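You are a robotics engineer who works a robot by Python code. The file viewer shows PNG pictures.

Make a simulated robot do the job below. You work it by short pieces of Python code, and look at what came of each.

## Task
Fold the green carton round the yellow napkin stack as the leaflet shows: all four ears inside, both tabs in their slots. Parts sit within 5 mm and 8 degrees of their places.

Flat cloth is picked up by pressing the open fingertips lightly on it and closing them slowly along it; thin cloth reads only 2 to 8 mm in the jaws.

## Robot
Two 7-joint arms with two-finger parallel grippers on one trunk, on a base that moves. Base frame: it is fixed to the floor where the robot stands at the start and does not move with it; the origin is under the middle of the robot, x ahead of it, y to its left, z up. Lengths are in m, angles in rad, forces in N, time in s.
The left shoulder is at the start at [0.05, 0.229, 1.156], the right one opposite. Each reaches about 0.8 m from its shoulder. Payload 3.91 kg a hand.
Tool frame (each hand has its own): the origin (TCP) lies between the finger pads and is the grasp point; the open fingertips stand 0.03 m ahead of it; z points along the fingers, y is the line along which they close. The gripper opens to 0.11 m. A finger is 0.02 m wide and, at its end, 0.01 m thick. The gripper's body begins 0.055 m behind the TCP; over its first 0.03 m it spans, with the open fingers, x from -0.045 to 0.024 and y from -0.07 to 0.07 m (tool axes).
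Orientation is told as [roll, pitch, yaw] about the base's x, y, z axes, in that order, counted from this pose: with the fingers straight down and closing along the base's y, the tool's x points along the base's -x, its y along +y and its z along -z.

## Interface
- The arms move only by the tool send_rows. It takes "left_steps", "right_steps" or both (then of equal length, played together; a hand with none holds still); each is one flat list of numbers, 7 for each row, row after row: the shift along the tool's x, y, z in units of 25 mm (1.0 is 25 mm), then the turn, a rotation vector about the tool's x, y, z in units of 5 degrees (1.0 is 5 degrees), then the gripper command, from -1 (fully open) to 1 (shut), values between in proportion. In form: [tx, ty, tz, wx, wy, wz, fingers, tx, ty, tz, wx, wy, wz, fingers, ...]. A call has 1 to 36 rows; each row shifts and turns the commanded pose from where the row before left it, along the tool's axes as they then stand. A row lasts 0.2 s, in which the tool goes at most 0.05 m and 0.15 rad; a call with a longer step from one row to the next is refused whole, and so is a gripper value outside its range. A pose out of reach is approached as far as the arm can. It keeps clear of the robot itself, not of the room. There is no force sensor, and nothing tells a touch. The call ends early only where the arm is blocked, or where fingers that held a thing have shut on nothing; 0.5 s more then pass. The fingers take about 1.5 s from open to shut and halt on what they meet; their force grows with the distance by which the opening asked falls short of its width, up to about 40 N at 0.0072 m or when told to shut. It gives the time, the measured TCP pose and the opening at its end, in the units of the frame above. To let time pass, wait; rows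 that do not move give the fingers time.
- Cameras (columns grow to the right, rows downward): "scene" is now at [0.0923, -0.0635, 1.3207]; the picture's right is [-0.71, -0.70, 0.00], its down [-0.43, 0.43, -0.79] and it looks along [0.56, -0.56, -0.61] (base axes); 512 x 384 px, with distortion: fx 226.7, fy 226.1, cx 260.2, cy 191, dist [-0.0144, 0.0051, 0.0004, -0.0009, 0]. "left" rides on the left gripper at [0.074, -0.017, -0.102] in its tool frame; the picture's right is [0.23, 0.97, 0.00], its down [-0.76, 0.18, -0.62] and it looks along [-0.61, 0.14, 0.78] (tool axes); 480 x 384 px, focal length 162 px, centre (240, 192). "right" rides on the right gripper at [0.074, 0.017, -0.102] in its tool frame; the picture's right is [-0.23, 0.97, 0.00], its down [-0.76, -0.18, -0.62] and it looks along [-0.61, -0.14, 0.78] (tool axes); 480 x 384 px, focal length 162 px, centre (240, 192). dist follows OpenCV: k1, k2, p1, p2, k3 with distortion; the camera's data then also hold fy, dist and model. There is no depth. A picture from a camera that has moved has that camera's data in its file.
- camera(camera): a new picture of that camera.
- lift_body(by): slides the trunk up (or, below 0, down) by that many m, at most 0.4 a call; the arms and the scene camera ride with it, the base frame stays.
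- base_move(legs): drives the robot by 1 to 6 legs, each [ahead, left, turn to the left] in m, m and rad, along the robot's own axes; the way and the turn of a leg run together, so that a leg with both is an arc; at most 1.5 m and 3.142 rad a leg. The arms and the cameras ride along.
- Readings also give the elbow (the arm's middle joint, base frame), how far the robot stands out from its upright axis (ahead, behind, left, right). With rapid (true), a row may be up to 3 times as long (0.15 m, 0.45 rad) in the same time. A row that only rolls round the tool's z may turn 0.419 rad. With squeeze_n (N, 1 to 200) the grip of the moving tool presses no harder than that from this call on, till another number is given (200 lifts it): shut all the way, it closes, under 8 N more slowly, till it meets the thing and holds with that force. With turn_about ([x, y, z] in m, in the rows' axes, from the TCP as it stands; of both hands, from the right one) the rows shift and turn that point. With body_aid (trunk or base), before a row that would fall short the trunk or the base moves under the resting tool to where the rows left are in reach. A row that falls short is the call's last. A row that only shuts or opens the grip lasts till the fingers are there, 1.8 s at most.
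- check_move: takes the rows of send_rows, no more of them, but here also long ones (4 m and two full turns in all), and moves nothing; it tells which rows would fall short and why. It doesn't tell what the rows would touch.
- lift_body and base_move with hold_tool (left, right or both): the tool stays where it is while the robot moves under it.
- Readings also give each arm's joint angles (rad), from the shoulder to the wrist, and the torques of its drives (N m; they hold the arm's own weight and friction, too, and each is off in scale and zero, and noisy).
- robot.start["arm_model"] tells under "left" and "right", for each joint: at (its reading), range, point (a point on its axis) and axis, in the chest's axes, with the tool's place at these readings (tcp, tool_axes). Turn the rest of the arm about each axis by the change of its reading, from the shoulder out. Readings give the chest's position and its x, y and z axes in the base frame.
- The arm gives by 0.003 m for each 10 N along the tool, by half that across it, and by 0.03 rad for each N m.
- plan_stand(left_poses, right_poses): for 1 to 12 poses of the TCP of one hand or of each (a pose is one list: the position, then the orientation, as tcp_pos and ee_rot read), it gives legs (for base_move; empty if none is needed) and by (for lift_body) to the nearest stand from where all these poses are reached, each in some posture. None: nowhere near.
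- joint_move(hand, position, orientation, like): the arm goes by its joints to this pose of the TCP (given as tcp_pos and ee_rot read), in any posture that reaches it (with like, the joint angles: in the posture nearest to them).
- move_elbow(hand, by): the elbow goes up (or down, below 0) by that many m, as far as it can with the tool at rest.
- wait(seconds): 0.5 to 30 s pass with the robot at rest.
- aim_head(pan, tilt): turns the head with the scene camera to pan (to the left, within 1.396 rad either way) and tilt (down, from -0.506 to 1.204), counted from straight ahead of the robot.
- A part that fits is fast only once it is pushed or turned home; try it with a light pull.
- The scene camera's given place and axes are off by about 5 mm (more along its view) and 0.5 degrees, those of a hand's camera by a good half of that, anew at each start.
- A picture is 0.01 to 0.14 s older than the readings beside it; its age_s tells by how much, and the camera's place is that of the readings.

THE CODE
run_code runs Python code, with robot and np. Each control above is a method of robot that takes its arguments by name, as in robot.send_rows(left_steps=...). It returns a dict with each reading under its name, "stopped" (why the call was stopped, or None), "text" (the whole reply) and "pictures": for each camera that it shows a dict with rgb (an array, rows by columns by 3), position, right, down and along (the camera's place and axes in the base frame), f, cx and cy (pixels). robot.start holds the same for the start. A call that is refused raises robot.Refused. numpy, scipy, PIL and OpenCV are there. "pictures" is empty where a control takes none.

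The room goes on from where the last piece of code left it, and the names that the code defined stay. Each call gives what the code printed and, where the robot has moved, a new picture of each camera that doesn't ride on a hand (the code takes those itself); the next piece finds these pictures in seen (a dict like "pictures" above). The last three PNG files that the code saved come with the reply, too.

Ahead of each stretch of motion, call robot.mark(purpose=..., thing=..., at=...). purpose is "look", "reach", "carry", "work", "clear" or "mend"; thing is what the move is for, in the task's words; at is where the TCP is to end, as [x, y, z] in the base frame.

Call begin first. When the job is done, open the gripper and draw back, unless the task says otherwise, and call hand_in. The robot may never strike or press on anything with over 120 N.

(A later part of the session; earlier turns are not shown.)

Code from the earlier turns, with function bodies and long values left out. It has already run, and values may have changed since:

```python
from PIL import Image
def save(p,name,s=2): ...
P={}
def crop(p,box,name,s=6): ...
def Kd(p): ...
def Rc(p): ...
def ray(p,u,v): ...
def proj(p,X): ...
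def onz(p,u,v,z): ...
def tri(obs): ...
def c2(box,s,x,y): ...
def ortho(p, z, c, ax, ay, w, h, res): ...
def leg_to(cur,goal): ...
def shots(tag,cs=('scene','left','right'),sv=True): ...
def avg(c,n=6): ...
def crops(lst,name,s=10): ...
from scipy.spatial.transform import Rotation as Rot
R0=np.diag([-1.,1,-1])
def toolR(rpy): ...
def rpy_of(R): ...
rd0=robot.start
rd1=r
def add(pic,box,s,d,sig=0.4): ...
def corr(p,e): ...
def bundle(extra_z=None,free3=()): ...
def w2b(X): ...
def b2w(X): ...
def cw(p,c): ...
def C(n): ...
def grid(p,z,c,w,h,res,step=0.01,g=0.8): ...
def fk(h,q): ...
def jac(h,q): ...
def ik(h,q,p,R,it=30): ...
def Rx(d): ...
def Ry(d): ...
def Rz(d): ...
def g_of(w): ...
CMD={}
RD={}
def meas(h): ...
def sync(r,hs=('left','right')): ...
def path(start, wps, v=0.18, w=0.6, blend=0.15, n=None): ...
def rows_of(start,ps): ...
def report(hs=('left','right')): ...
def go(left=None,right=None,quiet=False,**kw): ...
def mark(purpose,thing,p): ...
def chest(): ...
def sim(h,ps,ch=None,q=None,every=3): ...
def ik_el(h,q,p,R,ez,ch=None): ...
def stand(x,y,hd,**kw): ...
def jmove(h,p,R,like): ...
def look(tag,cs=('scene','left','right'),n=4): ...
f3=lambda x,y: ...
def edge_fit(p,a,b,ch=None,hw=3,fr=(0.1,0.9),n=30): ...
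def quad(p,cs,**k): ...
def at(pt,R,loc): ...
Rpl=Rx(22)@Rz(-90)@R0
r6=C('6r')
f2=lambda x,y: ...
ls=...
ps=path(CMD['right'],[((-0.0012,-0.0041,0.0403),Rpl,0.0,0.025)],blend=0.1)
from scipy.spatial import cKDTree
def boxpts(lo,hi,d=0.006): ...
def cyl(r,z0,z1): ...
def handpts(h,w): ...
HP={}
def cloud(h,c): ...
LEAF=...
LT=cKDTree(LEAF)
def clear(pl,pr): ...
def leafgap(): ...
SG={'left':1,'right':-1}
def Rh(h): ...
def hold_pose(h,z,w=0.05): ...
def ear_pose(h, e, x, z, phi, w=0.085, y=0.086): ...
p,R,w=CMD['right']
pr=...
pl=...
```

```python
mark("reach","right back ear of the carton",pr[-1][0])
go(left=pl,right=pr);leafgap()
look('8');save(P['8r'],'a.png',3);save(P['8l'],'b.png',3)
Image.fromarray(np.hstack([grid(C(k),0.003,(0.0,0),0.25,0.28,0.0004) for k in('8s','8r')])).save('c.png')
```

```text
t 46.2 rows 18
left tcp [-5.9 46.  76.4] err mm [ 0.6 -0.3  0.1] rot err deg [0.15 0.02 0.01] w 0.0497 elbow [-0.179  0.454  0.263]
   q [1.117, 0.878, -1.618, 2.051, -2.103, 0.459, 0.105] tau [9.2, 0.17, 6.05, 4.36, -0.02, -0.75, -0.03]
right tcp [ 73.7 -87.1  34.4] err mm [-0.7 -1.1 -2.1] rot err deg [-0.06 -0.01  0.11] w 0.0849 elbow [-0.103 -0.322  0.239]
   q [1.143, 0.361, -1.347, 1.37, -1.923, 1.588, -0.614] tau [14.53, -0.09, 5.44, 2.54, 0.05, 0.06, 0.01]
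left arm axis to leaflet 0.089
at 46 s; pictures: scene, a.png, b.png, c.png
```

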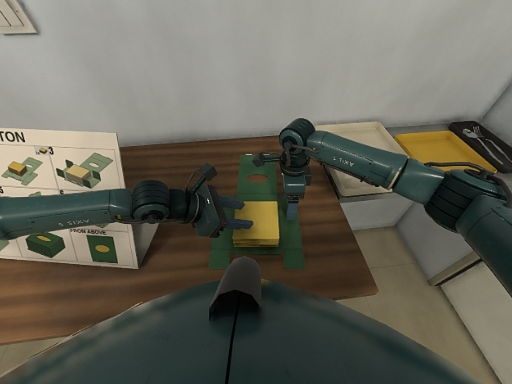

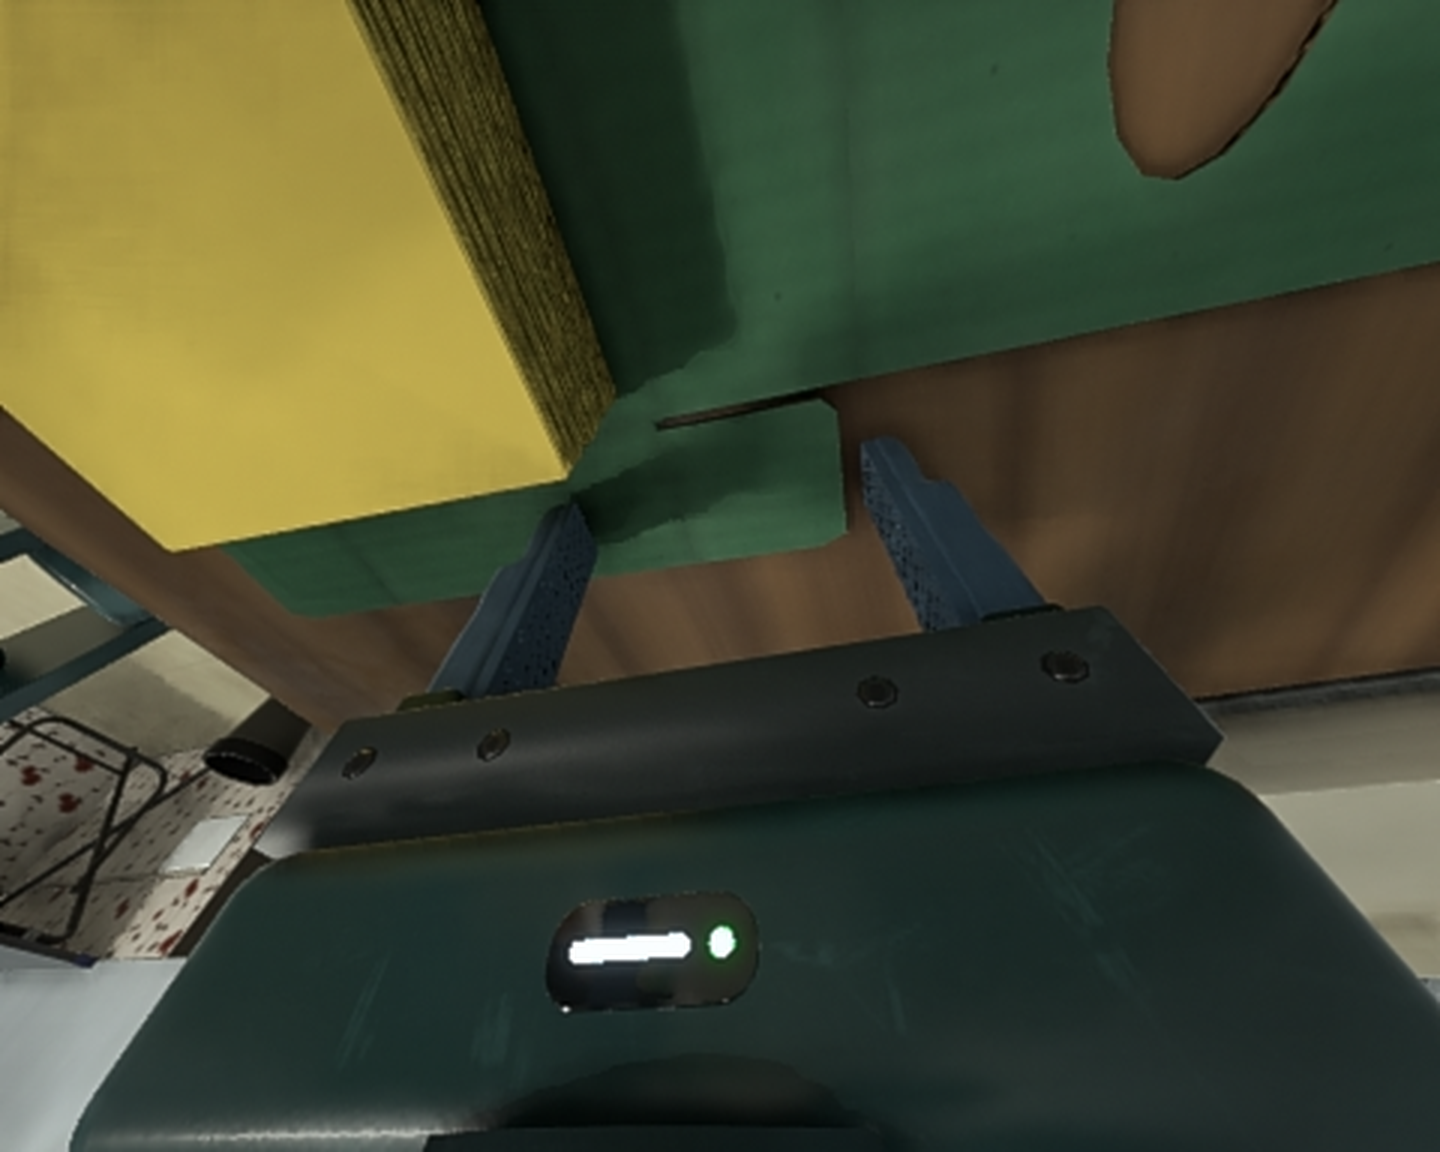

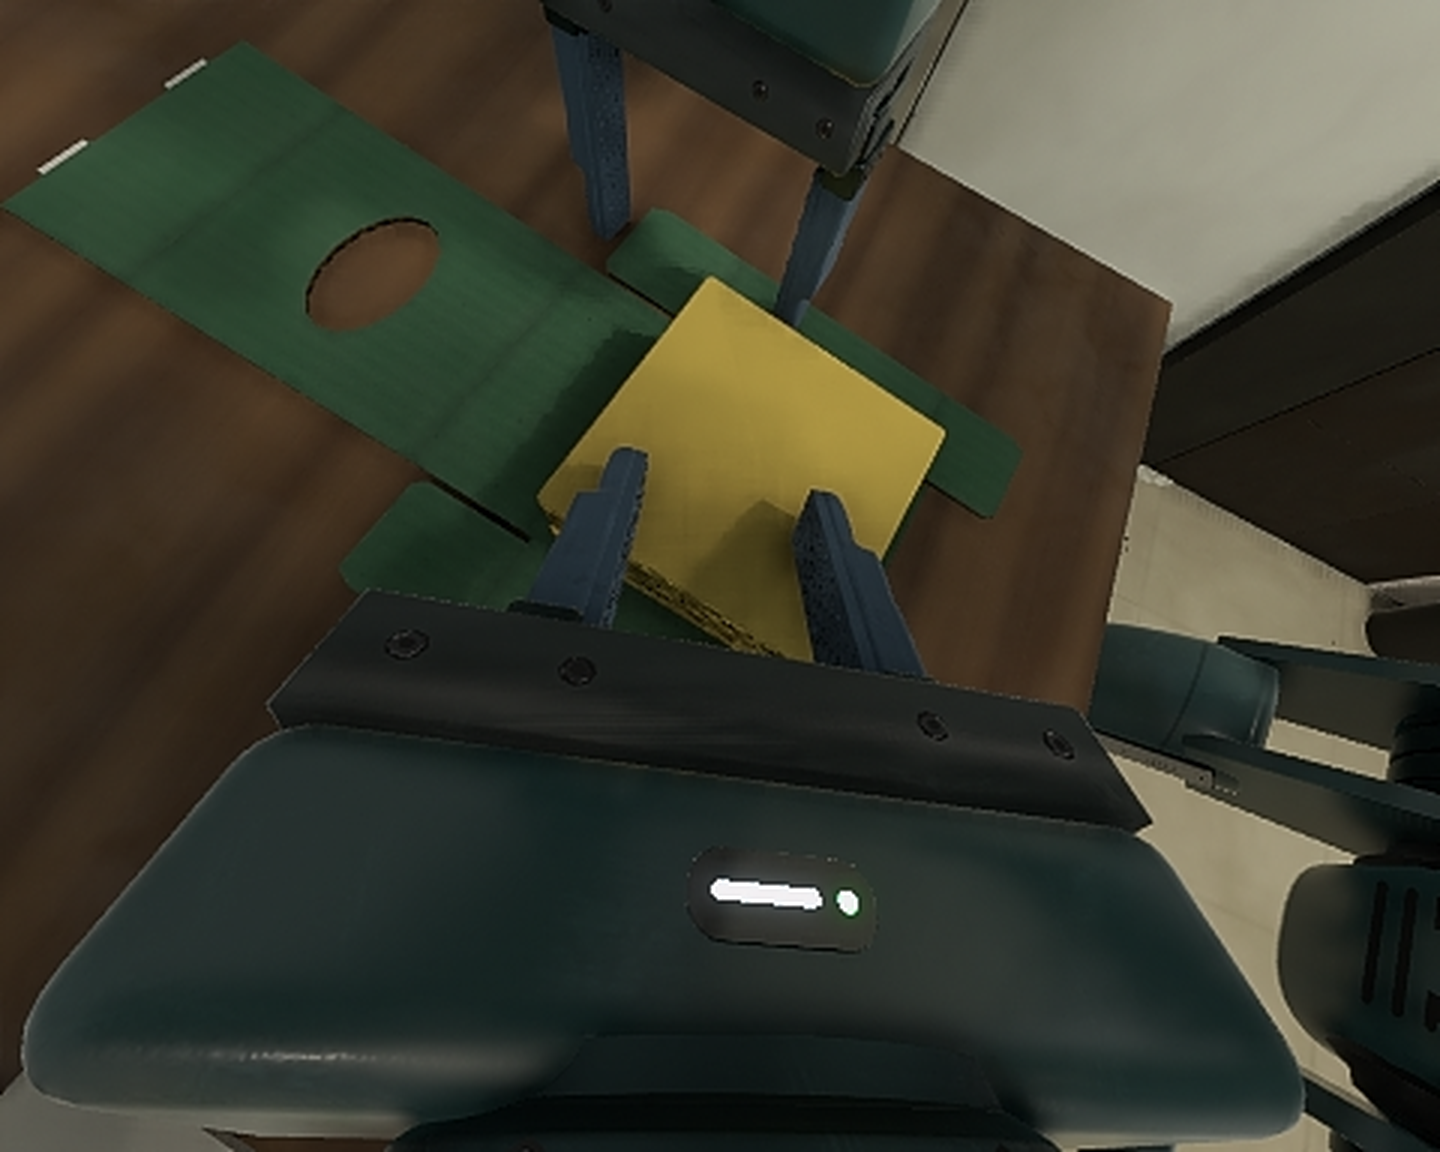

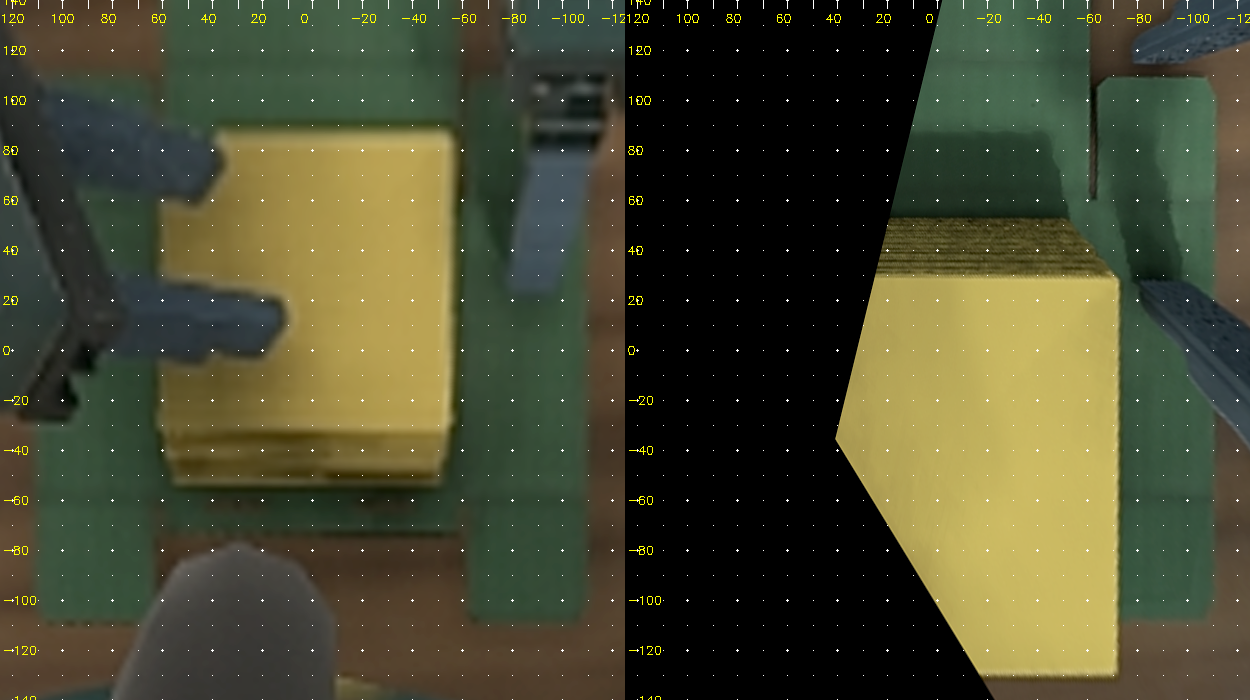

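```python
mark("work","right back ear of the carton",ear_pose('right',1,0.05,0.04,25)[0])
go(left=path(CMD['left'],[(*hold_pose('left',0.041),0.02)],blend=0.1),right=path(CMD['right'],[(*ear_pose('right',1,0.113,0.001,3.5),0.01)],blend=0.1))
def tip(h,e):
    p,R=meas(h);return p+R@(0,-SG[h]*e*RD[h+'_width']/2,0.03)
print(tip('right',1));p,R=meas('left');print(p+R@(-0.01,0,0.03))
look('9',('left','right'));crops([(P['9r'],(200,110,340,210)),(P['9l'],(170,40,260,140))],'a.png',7)
```

```text
t 47.3 rows 5
left tcp [-5.9 44.8 73.7] err mm [ 0.7 -1.4  6.4] rot err deg [-0.84 -0.6  -0.12] w 0.0497 elbow [-0.176  0.457  0.263]
   q [1.103, 0.876, -1.616, 2.04, -2.107, 0.433, 0.094] tau [4.22, 1.63, 1.11, 1.4, 0.05, 1.28, -0.24]
right tcp [ 73.4 -86.6  35.7] err mm [ 1.  -0.6  2.2] rot err deg [-0.23 -0.58  0.05] w 0.0852 elbow [-0.105 -0.319  0.239]
   q [1.14, 0.367, -1.349, 1.381, -1.932, 1.581, -0.607] tau [12.01, -0.04, 4.05, 3.04, 0.42, 0.28, 0.04]
[ 0.1145 -0.0867  0.0036]
[0.0009 0.0282 0.0477]
at 47 s; pictures: scene, a.png
```

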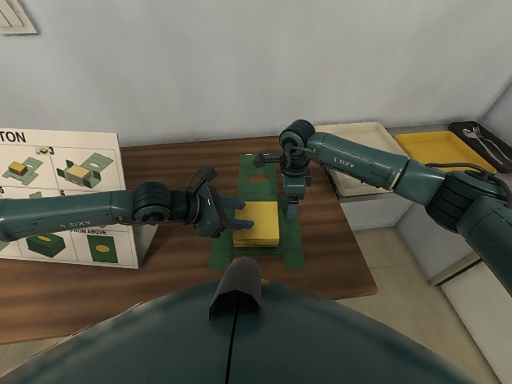

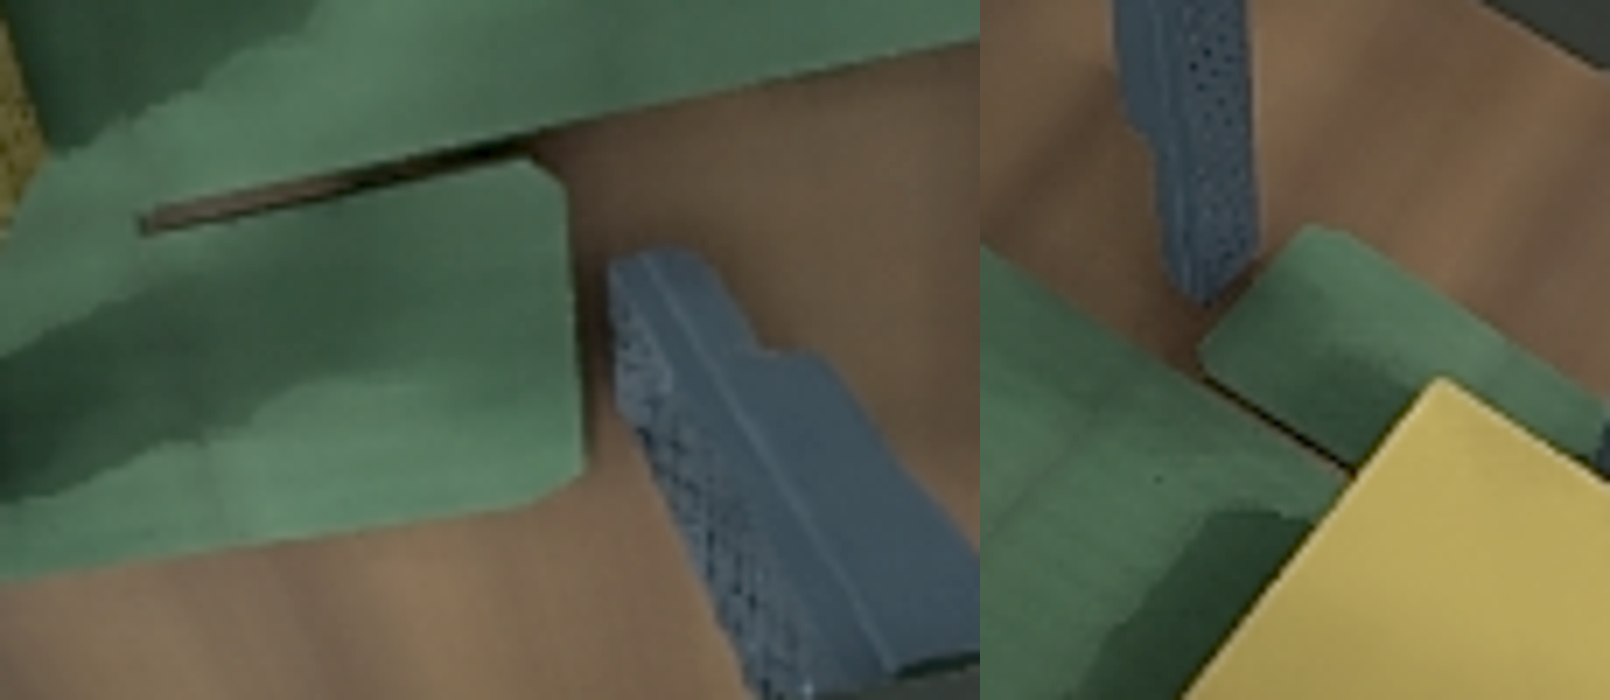

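```python
def ear_arc(h,e,th,r,phi,xh=0.0595,zh=0.004,**k):
    t=np.radians(th);return ear_pose(h,e,xh+r*np.cos(t),zh+r*np.sin(t),phi,**k)
go(right=path(CMD['right'],[(*ear_pose('right',1,0.1068,0.0017,3.5),0.012)],blend=0.08))
print(tip('right',1));look('10',('right',))
wp=[(*ear_arc('right',1,th,0.0472,3.5+th*0.1),0.025) for th in(5,15,25,35,45)]
go(right=path(CMD['right'],wp,blend=0.08));print(tip('right',1))
look('11',('left','right'));crops([(P['10r'],(200,110,340,210)),(P['11r'],(200,110,340,210))],'a.png',6);crops([(P['11l'],(150,20,300,140))],'b.png',8)
```

```text
t 48.5 rows 5
right tcp [ 68.9 -87.6  34.9] err mm [ 2.7 -1.6  0.7] rot err deg [-0.06 -0.64 -0.01] w 0.0857 elbow [-0.102 -0.329  0.24 ]
   q [1.134, 0.379, -1.351, 1.41, -1.934, 1.583, -0.588] tau [11.5, -0.32, 4.0, 3.54, 0.78, 0.53, 0.03]
[ 0.1102 -0.0877  0.0028]
t 50.9 rows 10
right tcp [ 55.6 -86.4  72.6] err mm [ 0.6 -0.4 -0.4] rot err deg [ 0.11 -0.09  0.11] w 0.0849 elbow [-0.098 -0.327  0.253]
   q [1.182, 0.382, -1.311, 1.436, -1.824, 1.698, -0.572] tau [14.71, -0.14, 5.43, 2.13, 0.1, 0.06, -0.02]
[ 0.0935 -0.0862  0.037 ]
at 51 s; pictures: scene, a.png, b.png
```

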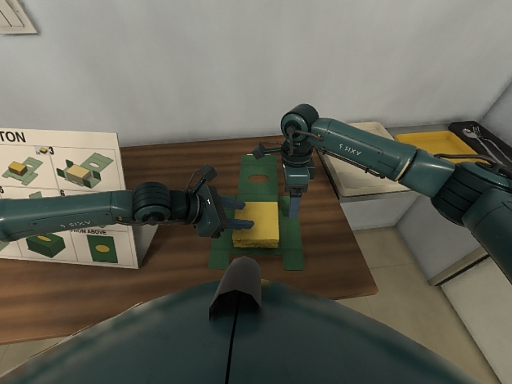

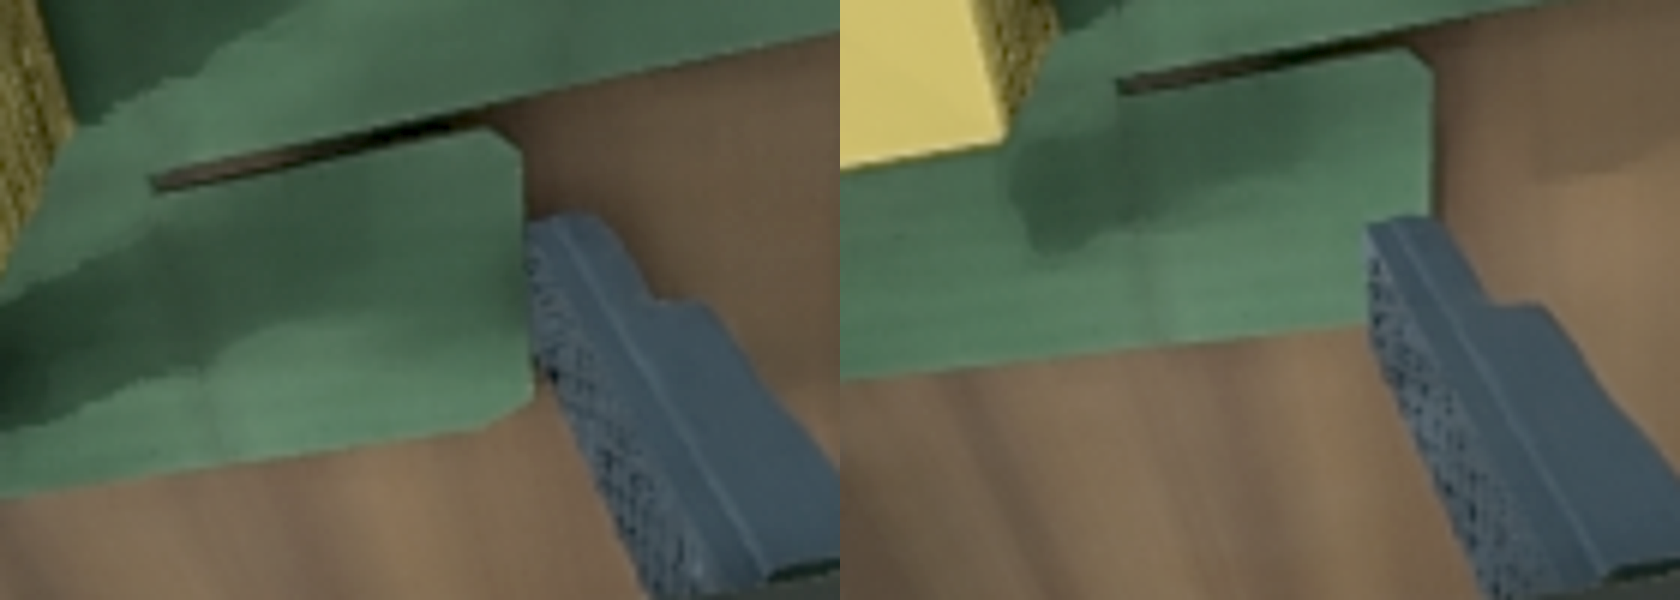

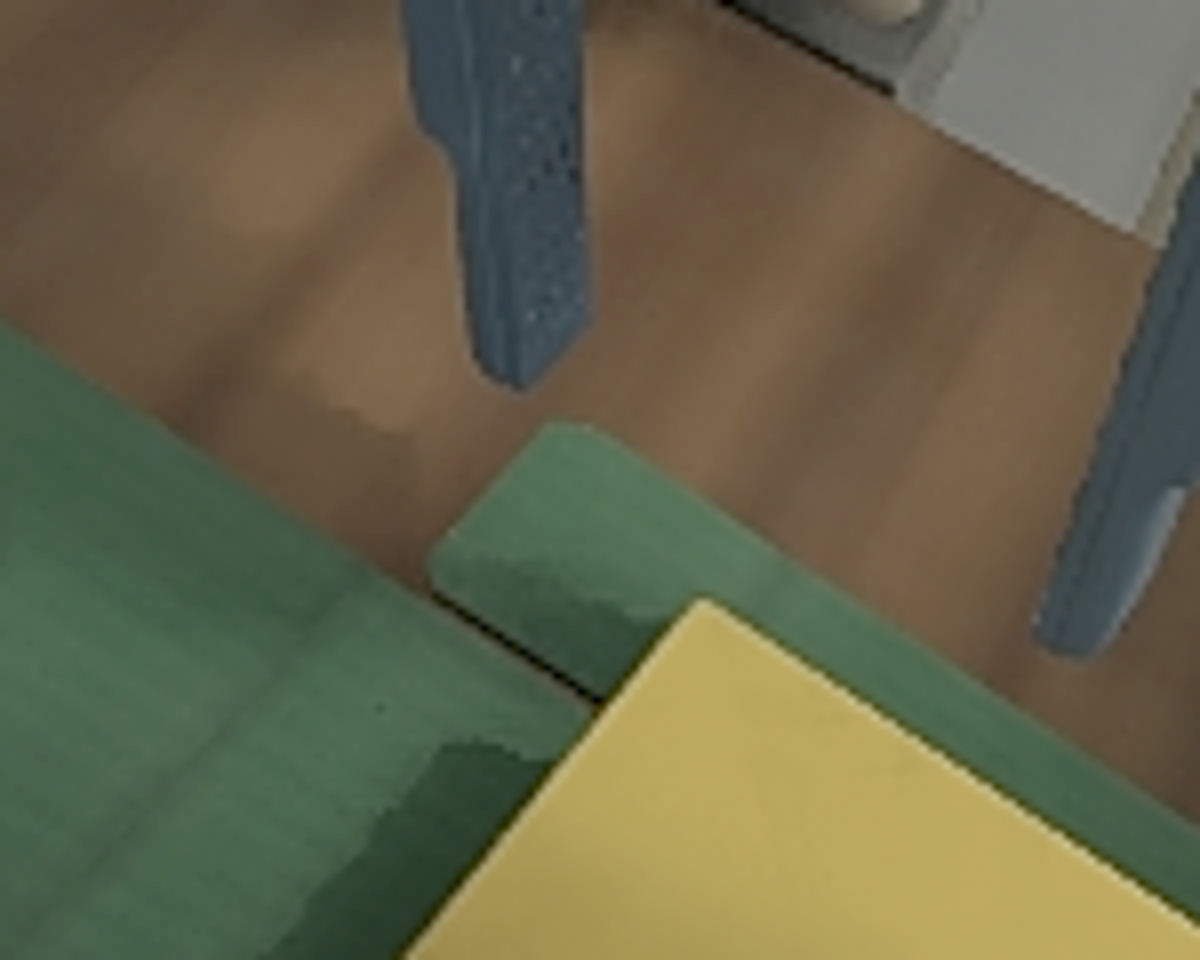

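```python
look('11',('scene',))
l9=C('9l');l11=dict(l9);l11['rgb']=P['11l']['rgb']
Image.fromarray(np.hstack([grid(k,0.004,(0.08,0),0.26,0.46,0.0004) for k in(l9,l11)])).save('a.png')
Image.fromarray(np.hstack([grid(C(k),0.004,(0.08,-0.08),0.1,0.1,0.0002) for k in('9r','10r','11r')])).save('b.png')
d=np.dstack([P['9l']['rgb'][...,0],P['11l']['rgb'][...,0],P['11l']['rgb'][...,0]]);crops([(dict(rgb=d),(0,0,400,230))],'c.png',4)
report(['left'])
```

```text
left tcp [-5.8 44.7 73.6] err mm [ 0.8 -1.5  6.3] rot err deg [-0.94 -0.49 -0.25] w 0.0497 elbow [-0.176  0.457  0.263]
   q [1.103, 0.876, -1.614, 2.04, -2.107, 0.433, 0.094] tau [4.38, 1.95, 1.06, 1.64, -0.02, 1.39, -0.13]
at 51 s; pictures: a.png, b.png, c.png
```

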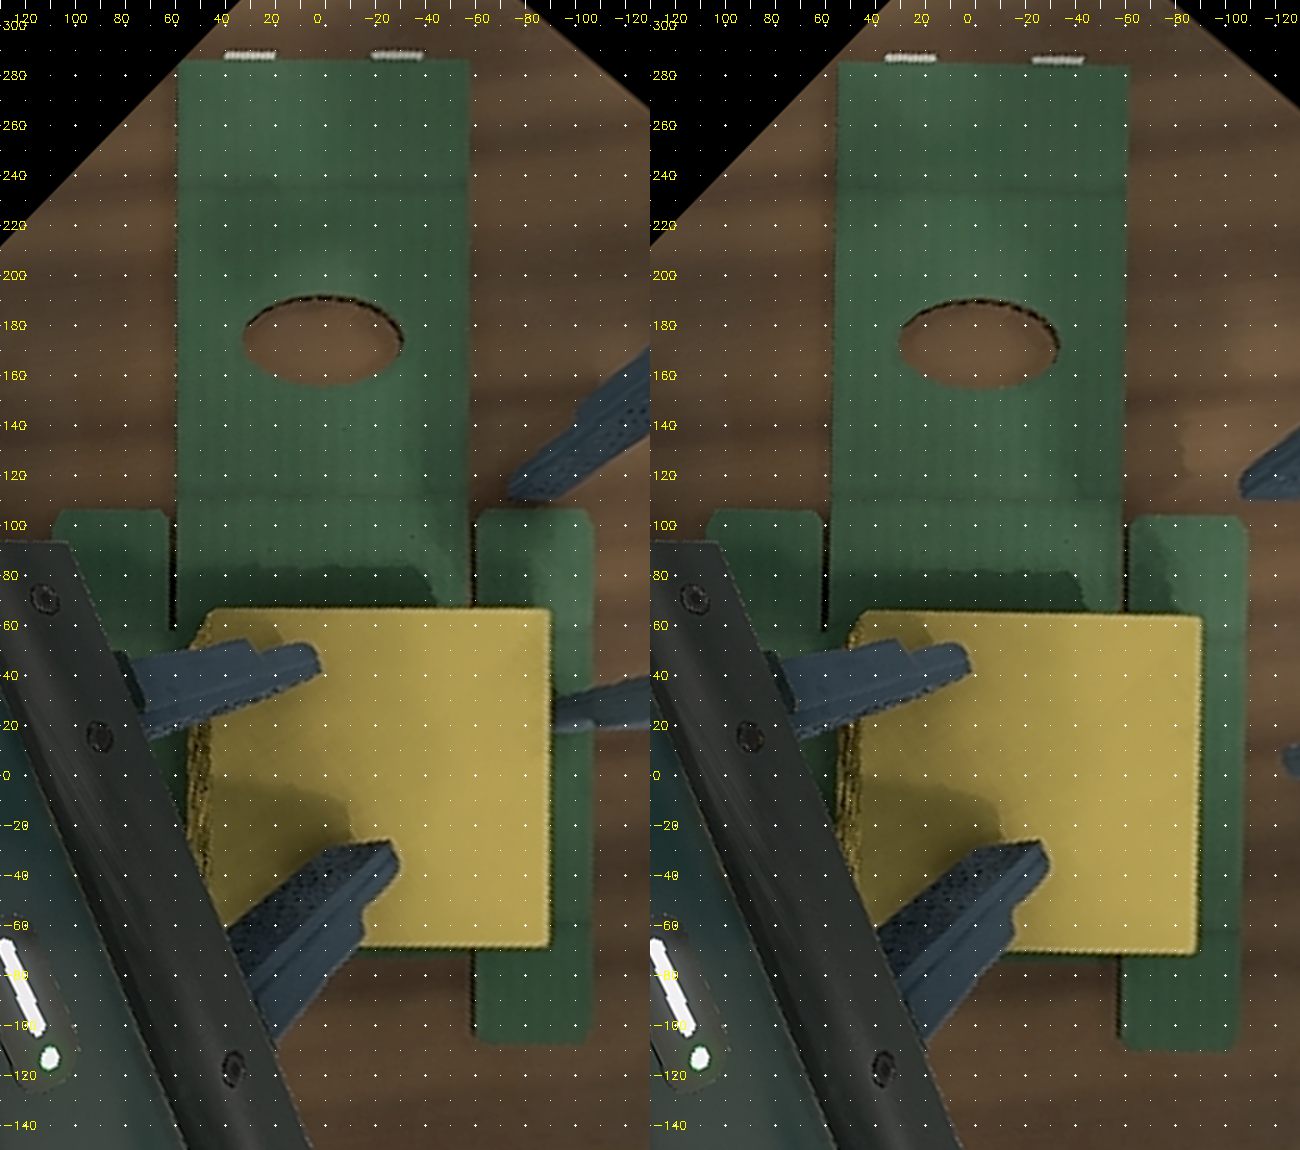

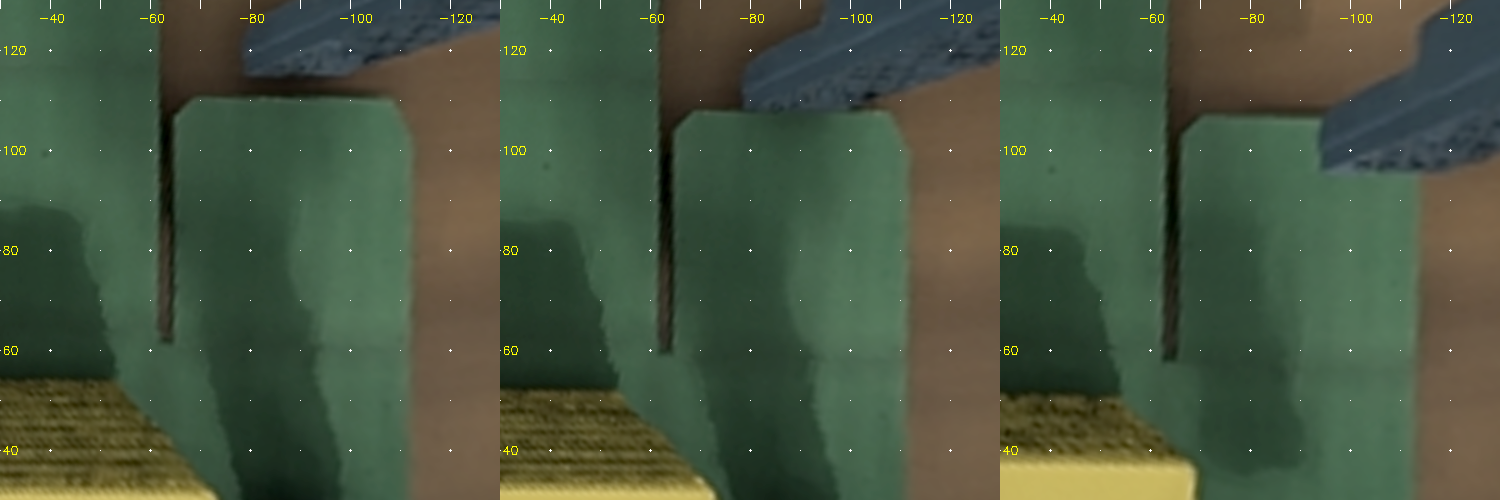

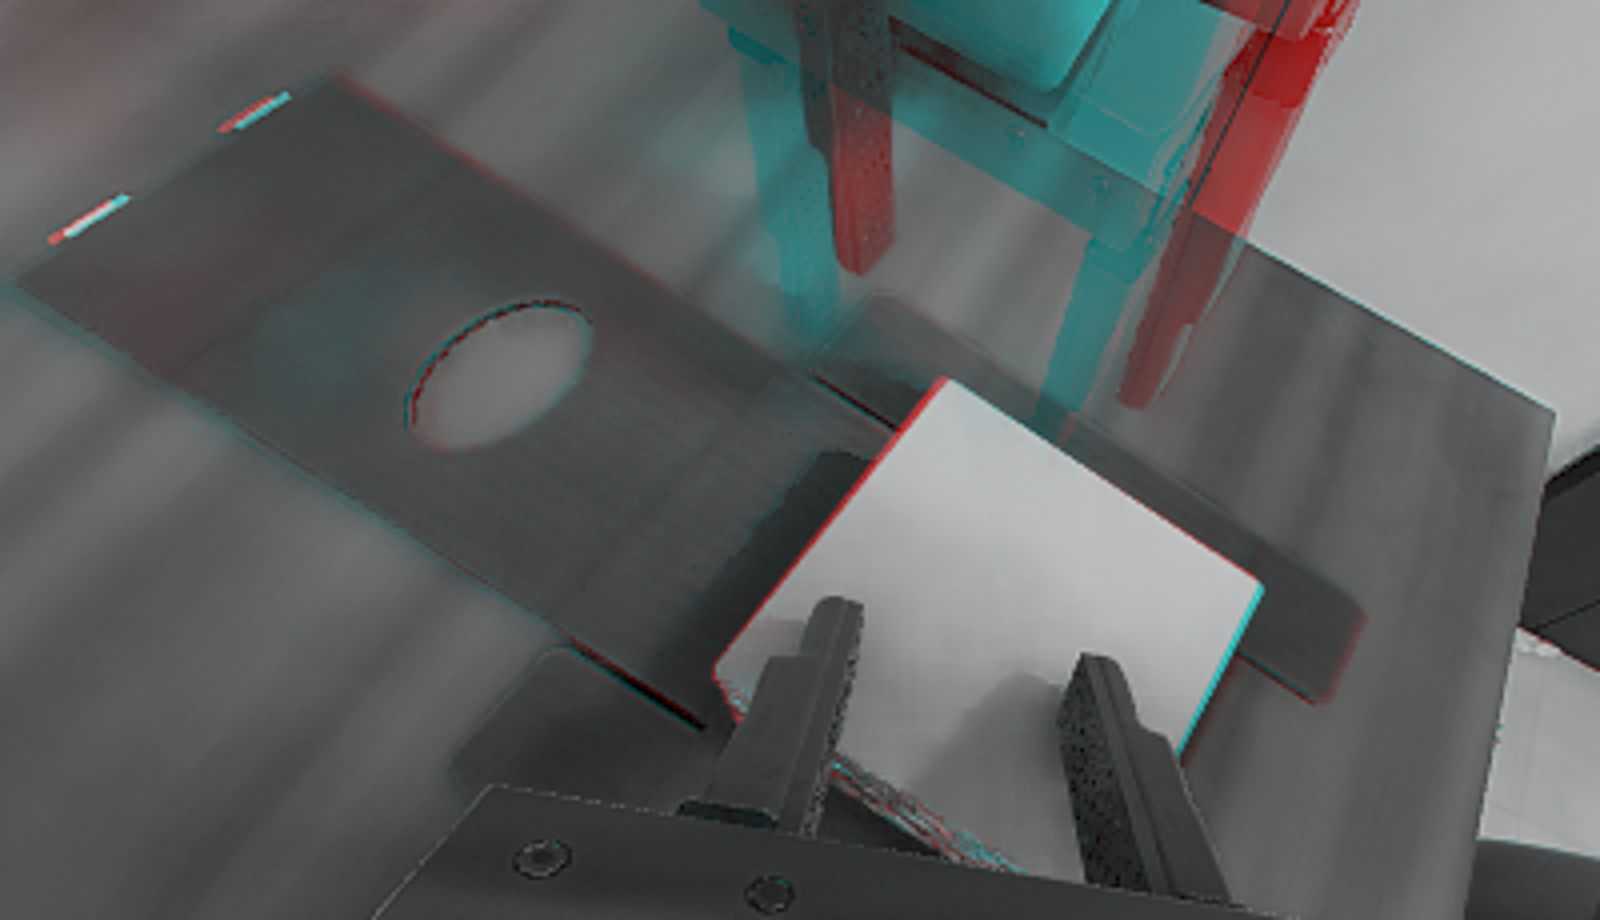

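```python
LOG=[]
def greg(h,q):
    p,R,ps,axs=fk(h,q);A=[]
    for c,n in((ps[3],3),(ps[5],5),(ps[4],4),(p,7),(p+R[:,0]*.1,7)):
        A.append([np.cross(axs[i],c-ps[i])[2]*9.81 if i<n else 0 for i in range(7)])
    return np.hstack([np.array(A).T,np.eye(7)])
SIG=np.array([.35,.35,.25,.25,.06,.06,.04])
FREE={'right':[rd0,rd1]+[P[k+'_rd'] for k in('2','3','4','5','8','11')],'left':[rd0,rd1]+[P[k+'_rd'] for k in('2','3','4','5','6','7','8')]}
def gfit(h):
    A=np.vstack([greg(h,r[h+'_joint angles'])/SIG[:,None] for r in FREE[h]]);b=np.concatenate([np.array(r[h+'_joint torques'])/SIG for r in FREE[h]])
    A=np.vstack([A,np.diag([.3]*5+list(1/SIG))]);b=np.r_[b,np.zeros(12)];return np.linalg.lstsq(A,b,rcond=None)[0]
def force(h,loc=(0,0,0.03),r=None):
    r=r or RD;q=r[h+'_joint angles'];d=np.array(r[h+'_joint torques'])-greg(h,q)@gfit(h);p,R,ps,axs=fk(h,q)
    J=np.cross(axs,p+R@np.array(loc)-ps);F=-np.linalg.lstsq(J/SIG[:,None],d/SIG,rcond=None)[0];return (chest()[1]@F).round(1)
for k in('8','9','10','11'): print(k,force('right',(0,0.045,0.03),P[k+'_rd']),force('left',(-0.01,0,0.03),P[k+'_rd']))
mark("mend","right back ear of the carton",ear_pose('right',1,0.095,0.03,6)[0])
pr=path(CMD['right'],[(*ear_pose('right',1,0.112,0.015,3.5),0.06),(*ear_pose('right',1,0.112,0.0015,3),0.03)],blend=0.1)
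go(left=path(CMD['left'],[(*hold_pose('left',0.035),0.01)],blend=0.1),right=pr)
print(tip('right',1),force('right',(0,0.045,0.03)),force('left',(-0.01,0,0.03)),RD['chest position'],RD['chest axes'])
look('12',('right','left'));Image.fromarray(grid(C('12r'),0.004,(0.08,-0.08),0.1,0.1,0.0002)).save('b.png')
```

```text
8 [0.  0.1 0.1] [0.4 0.5 0.3]
9 [ 1.7 -0.1  3.5] [-0.8  1.3 13.6]
10 [ 3.8 -0.1  2.5] [-0.2 -1.2 12.5]
11 [-0.1 -0.   0.3] [-0.2  0.  12.9]
t 52.5 rows 7
left tcp [-4.7 44.8 75.3] err mm [ 1.9 -1.4 14. ] rot err deg [-1.77 -0.89 -0.15] w 0.0496 elbow [-0.179  0.454  0.26 ]
   q [1.094, 0.878, -1.614, 2.037, -2.108, 0.412, 0.086] tau [0.92, 3.13, -2.83, -0.2, 0.09, 3.2, -0.27]
right tcp [ 70.9 -86.7  33.7] err mm [-0.2 -0.7  0. ] rot err deg [ 0.   -0.48  0.17] w 0.0848 elbow [-0.103 -0.324  0.236]
   q [1.14, 0.374, -1.356, 1.395, -1.934, 1.573, -0.597] tau [13.26, 0.07, 4.69, 2.57, -0.08, -0.09, 0.07]
[ 0.112  -0.0866  0.0019] [-1.  -0.2  3. ] [ 0.6 -1.4 21.9] [0.0449, -0.4465, 1.1554] [[0.8604, -0.5096, 0.0019], [0.5096, 0.8604, 0.0002], [-0.0017, 0.0008, 1.0]]
at 53 s; pictures: scene, b.png
```

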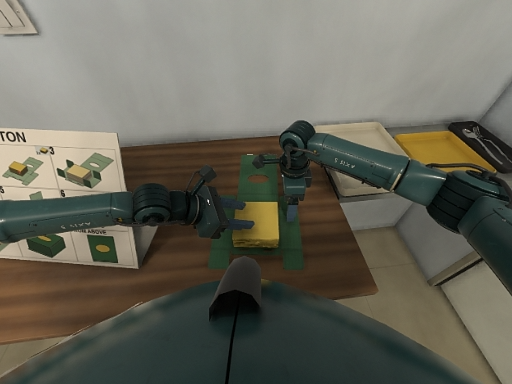

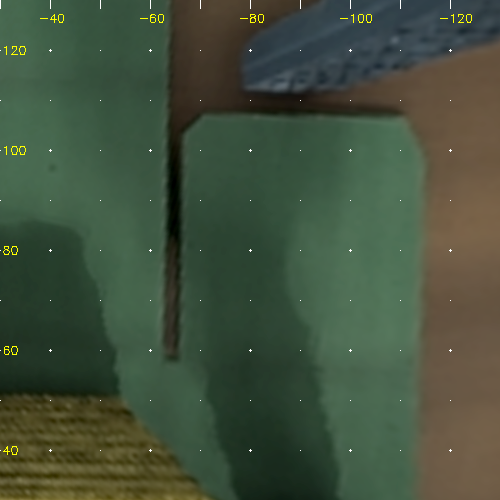

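```python
ps=[ear_pose('right',1,x/1000,z/1000,3) for x,z in((109,1.5),(105.5,1.5),(103.5,1.8),(102.6,4),(101.8,8),(100.7,13),(99.2,18))]
go(right=ps);p1_=robot.camera(camera='left')['pictures']['left']
print(tip('right',1),force('right',(0,0.045,0.03)),force('left',(-0.01,0,0.03)))
look('13',('left','right'),2);crops([(P['12r'],(200,110,340,210)),(P['13r'],(200,110,340,210))],'a.png',6);crops([(p1_,(170,40,270,130)),(P['13l'],(170,40,270,130))],'b.png',8)
```

```text
t 54.2 rows 7
right tcp [ 60.2 -87.1  50.5] err mm [ 1.9 -1.1  0.3] rot err deg [-0.06 -0.59 -0.29] w 0.0858 elbow [-0.105 -0.336  0.246]
   q [1.15, 0.403, -1.347, 1.477, -1.923, 1.606, -0.545] tau [11.88, -1.35, 4.21, 4.48, 1.24, 0.5, -0.06]
[ 0.1018 -0.0874  0.0187] [ 5.9 -1.2  0.6] [-1.9  0.8 24.3]
at 54 s; pictures: scene, a.png, b.png
```

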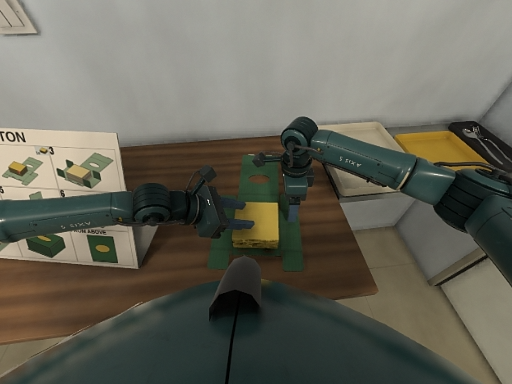

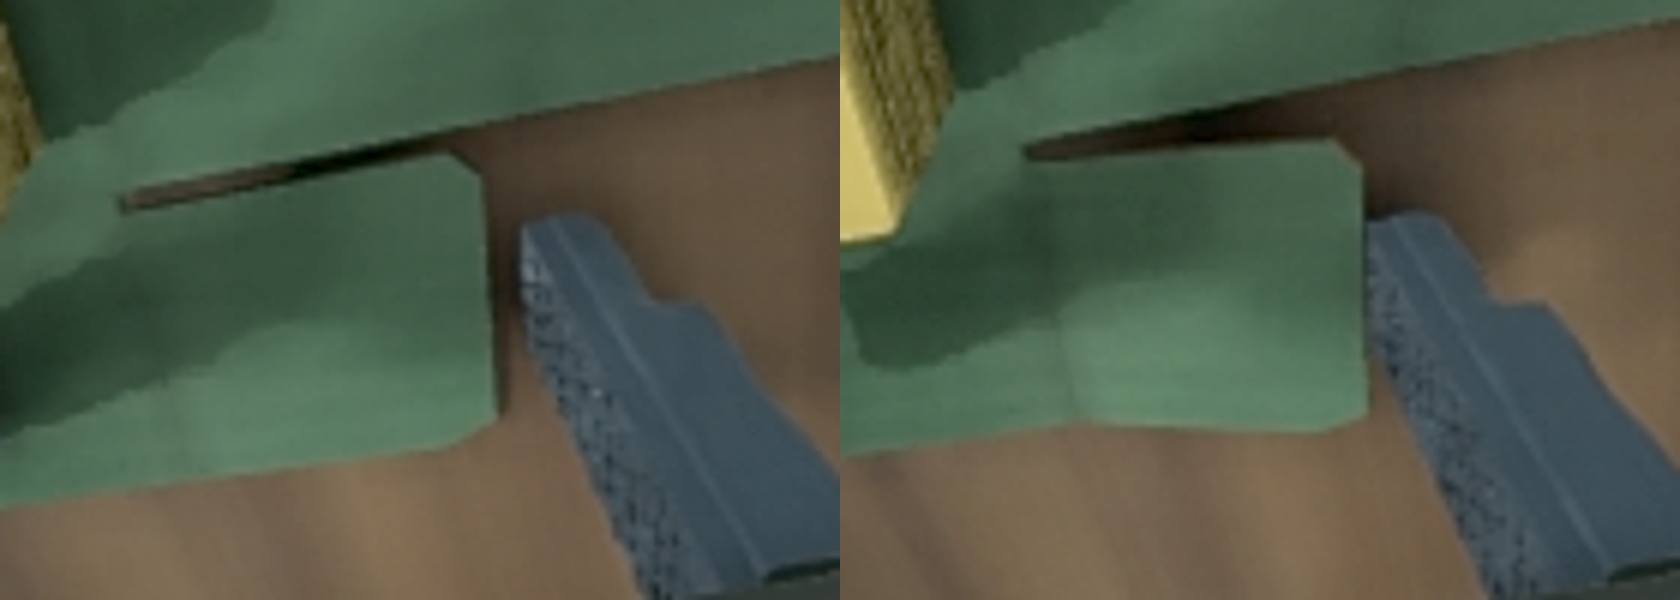

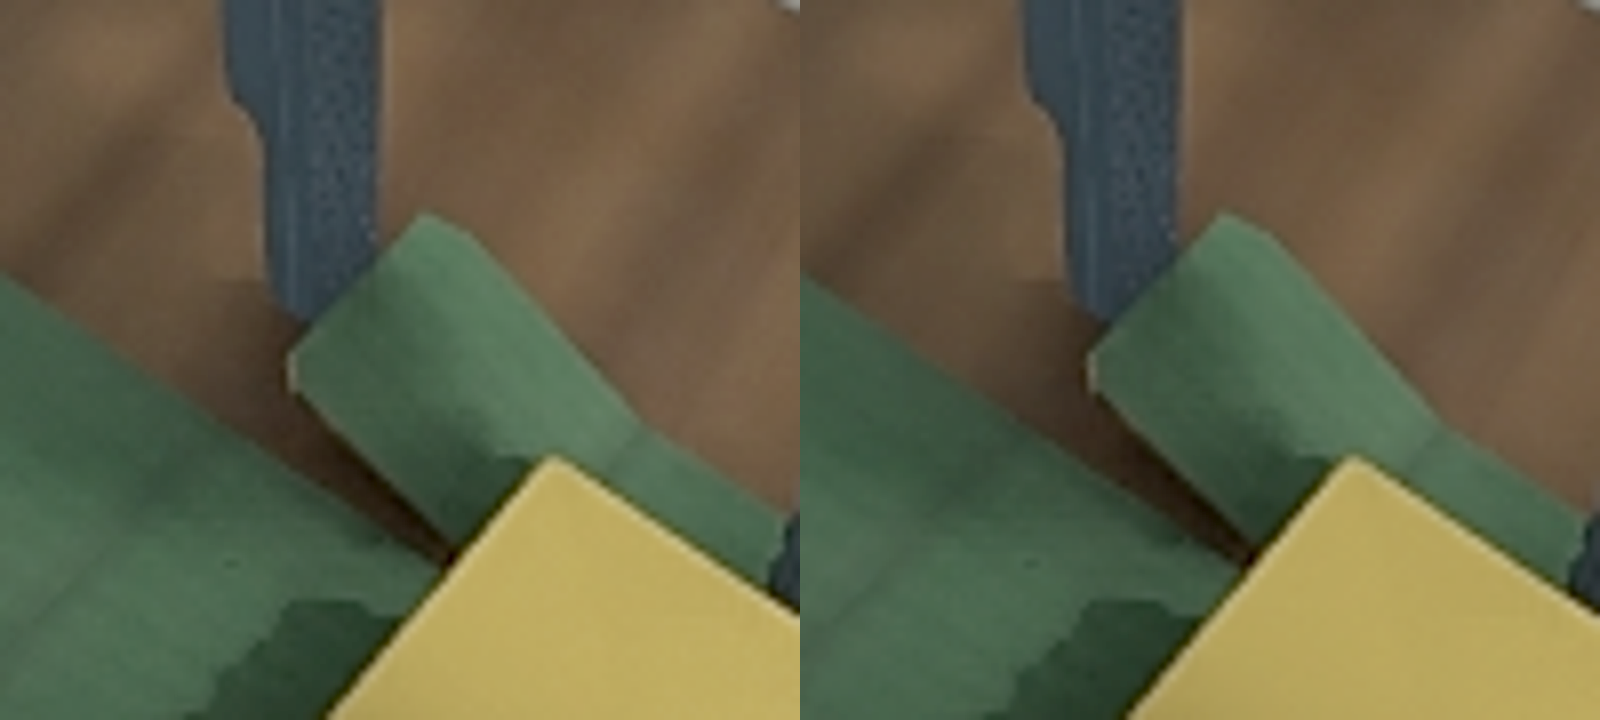

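```python
wp=[(*ear_arc('right',1,th,0.047+0.0005*th/100,3,xh=0.0547,zh=0.003,y=0.088),0.04) for th in(30,40,50,60,70,80,90,100)]
pr=path(CMD['right'],wp,blend=0.08);clear([CMD['left']],pr)
mark("work","right back ear of the carton",pr[-1][0])
go(right=pr);print(tip('right',1),force('right',(0,0.045,0.03)))
look('14',('left','right'),1)
pr=path(CMD['right'],[(*ear_pose('right',1,0.052,0.062,2,y=0.088),0.04)],blend=0.08);go(right=pr);print(force('right'))
look('15');crops([(P['14r'],(200,90,340,230)),(P['15r'],(200,90,340,230))],'a.png',6);crops([(P['14l'],(170,20,310,140)),(P['15l'],(170,20,310,140))],'b.png',6)
```

```text
hand-hand mm [63 61 57 54 52 49 46 43 40 39] left-leaflet 0.043 lowest 0.035 0.0194
every row is in reach
t 56.5 rows 10
right tcp [  4.8 -86.5  84.1] err mm [-0.8  1.5  2.1] rot err deg [ 0.12 -0.71  0.28] w 0.0849 elbow [-0.115 -0.358  0.245]
   q [1.14, 0.489, -1.306, 1.758, -1.895, 1.702, -0.38] tau [10.14, 1.07, 3.56, 1.5, 0.21, 0.34, 0.08]
[ 0.046  -0.0863  0.0524] [0.3 1.1 6.4]
t 58.5 rows 4
right tcp [ 10.4 -88.2  93.1] err mm [-0.2 -0.2 -0.4] rot err deg [-0.06 -0.11 -0.01] w 0.0849 elbow [-0.109 -0.359  0.249]
   q [1.157, 0.487, -1.297, 1.751, -1.887, 1.714, -0.384] tau [13.27, -0.38, 5.7, 2.31, -0.04, -0.03, 0.03]
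[-0.3 -0.2 -0. ]
at 58 s; pictures: scene, a.png, b.png
```

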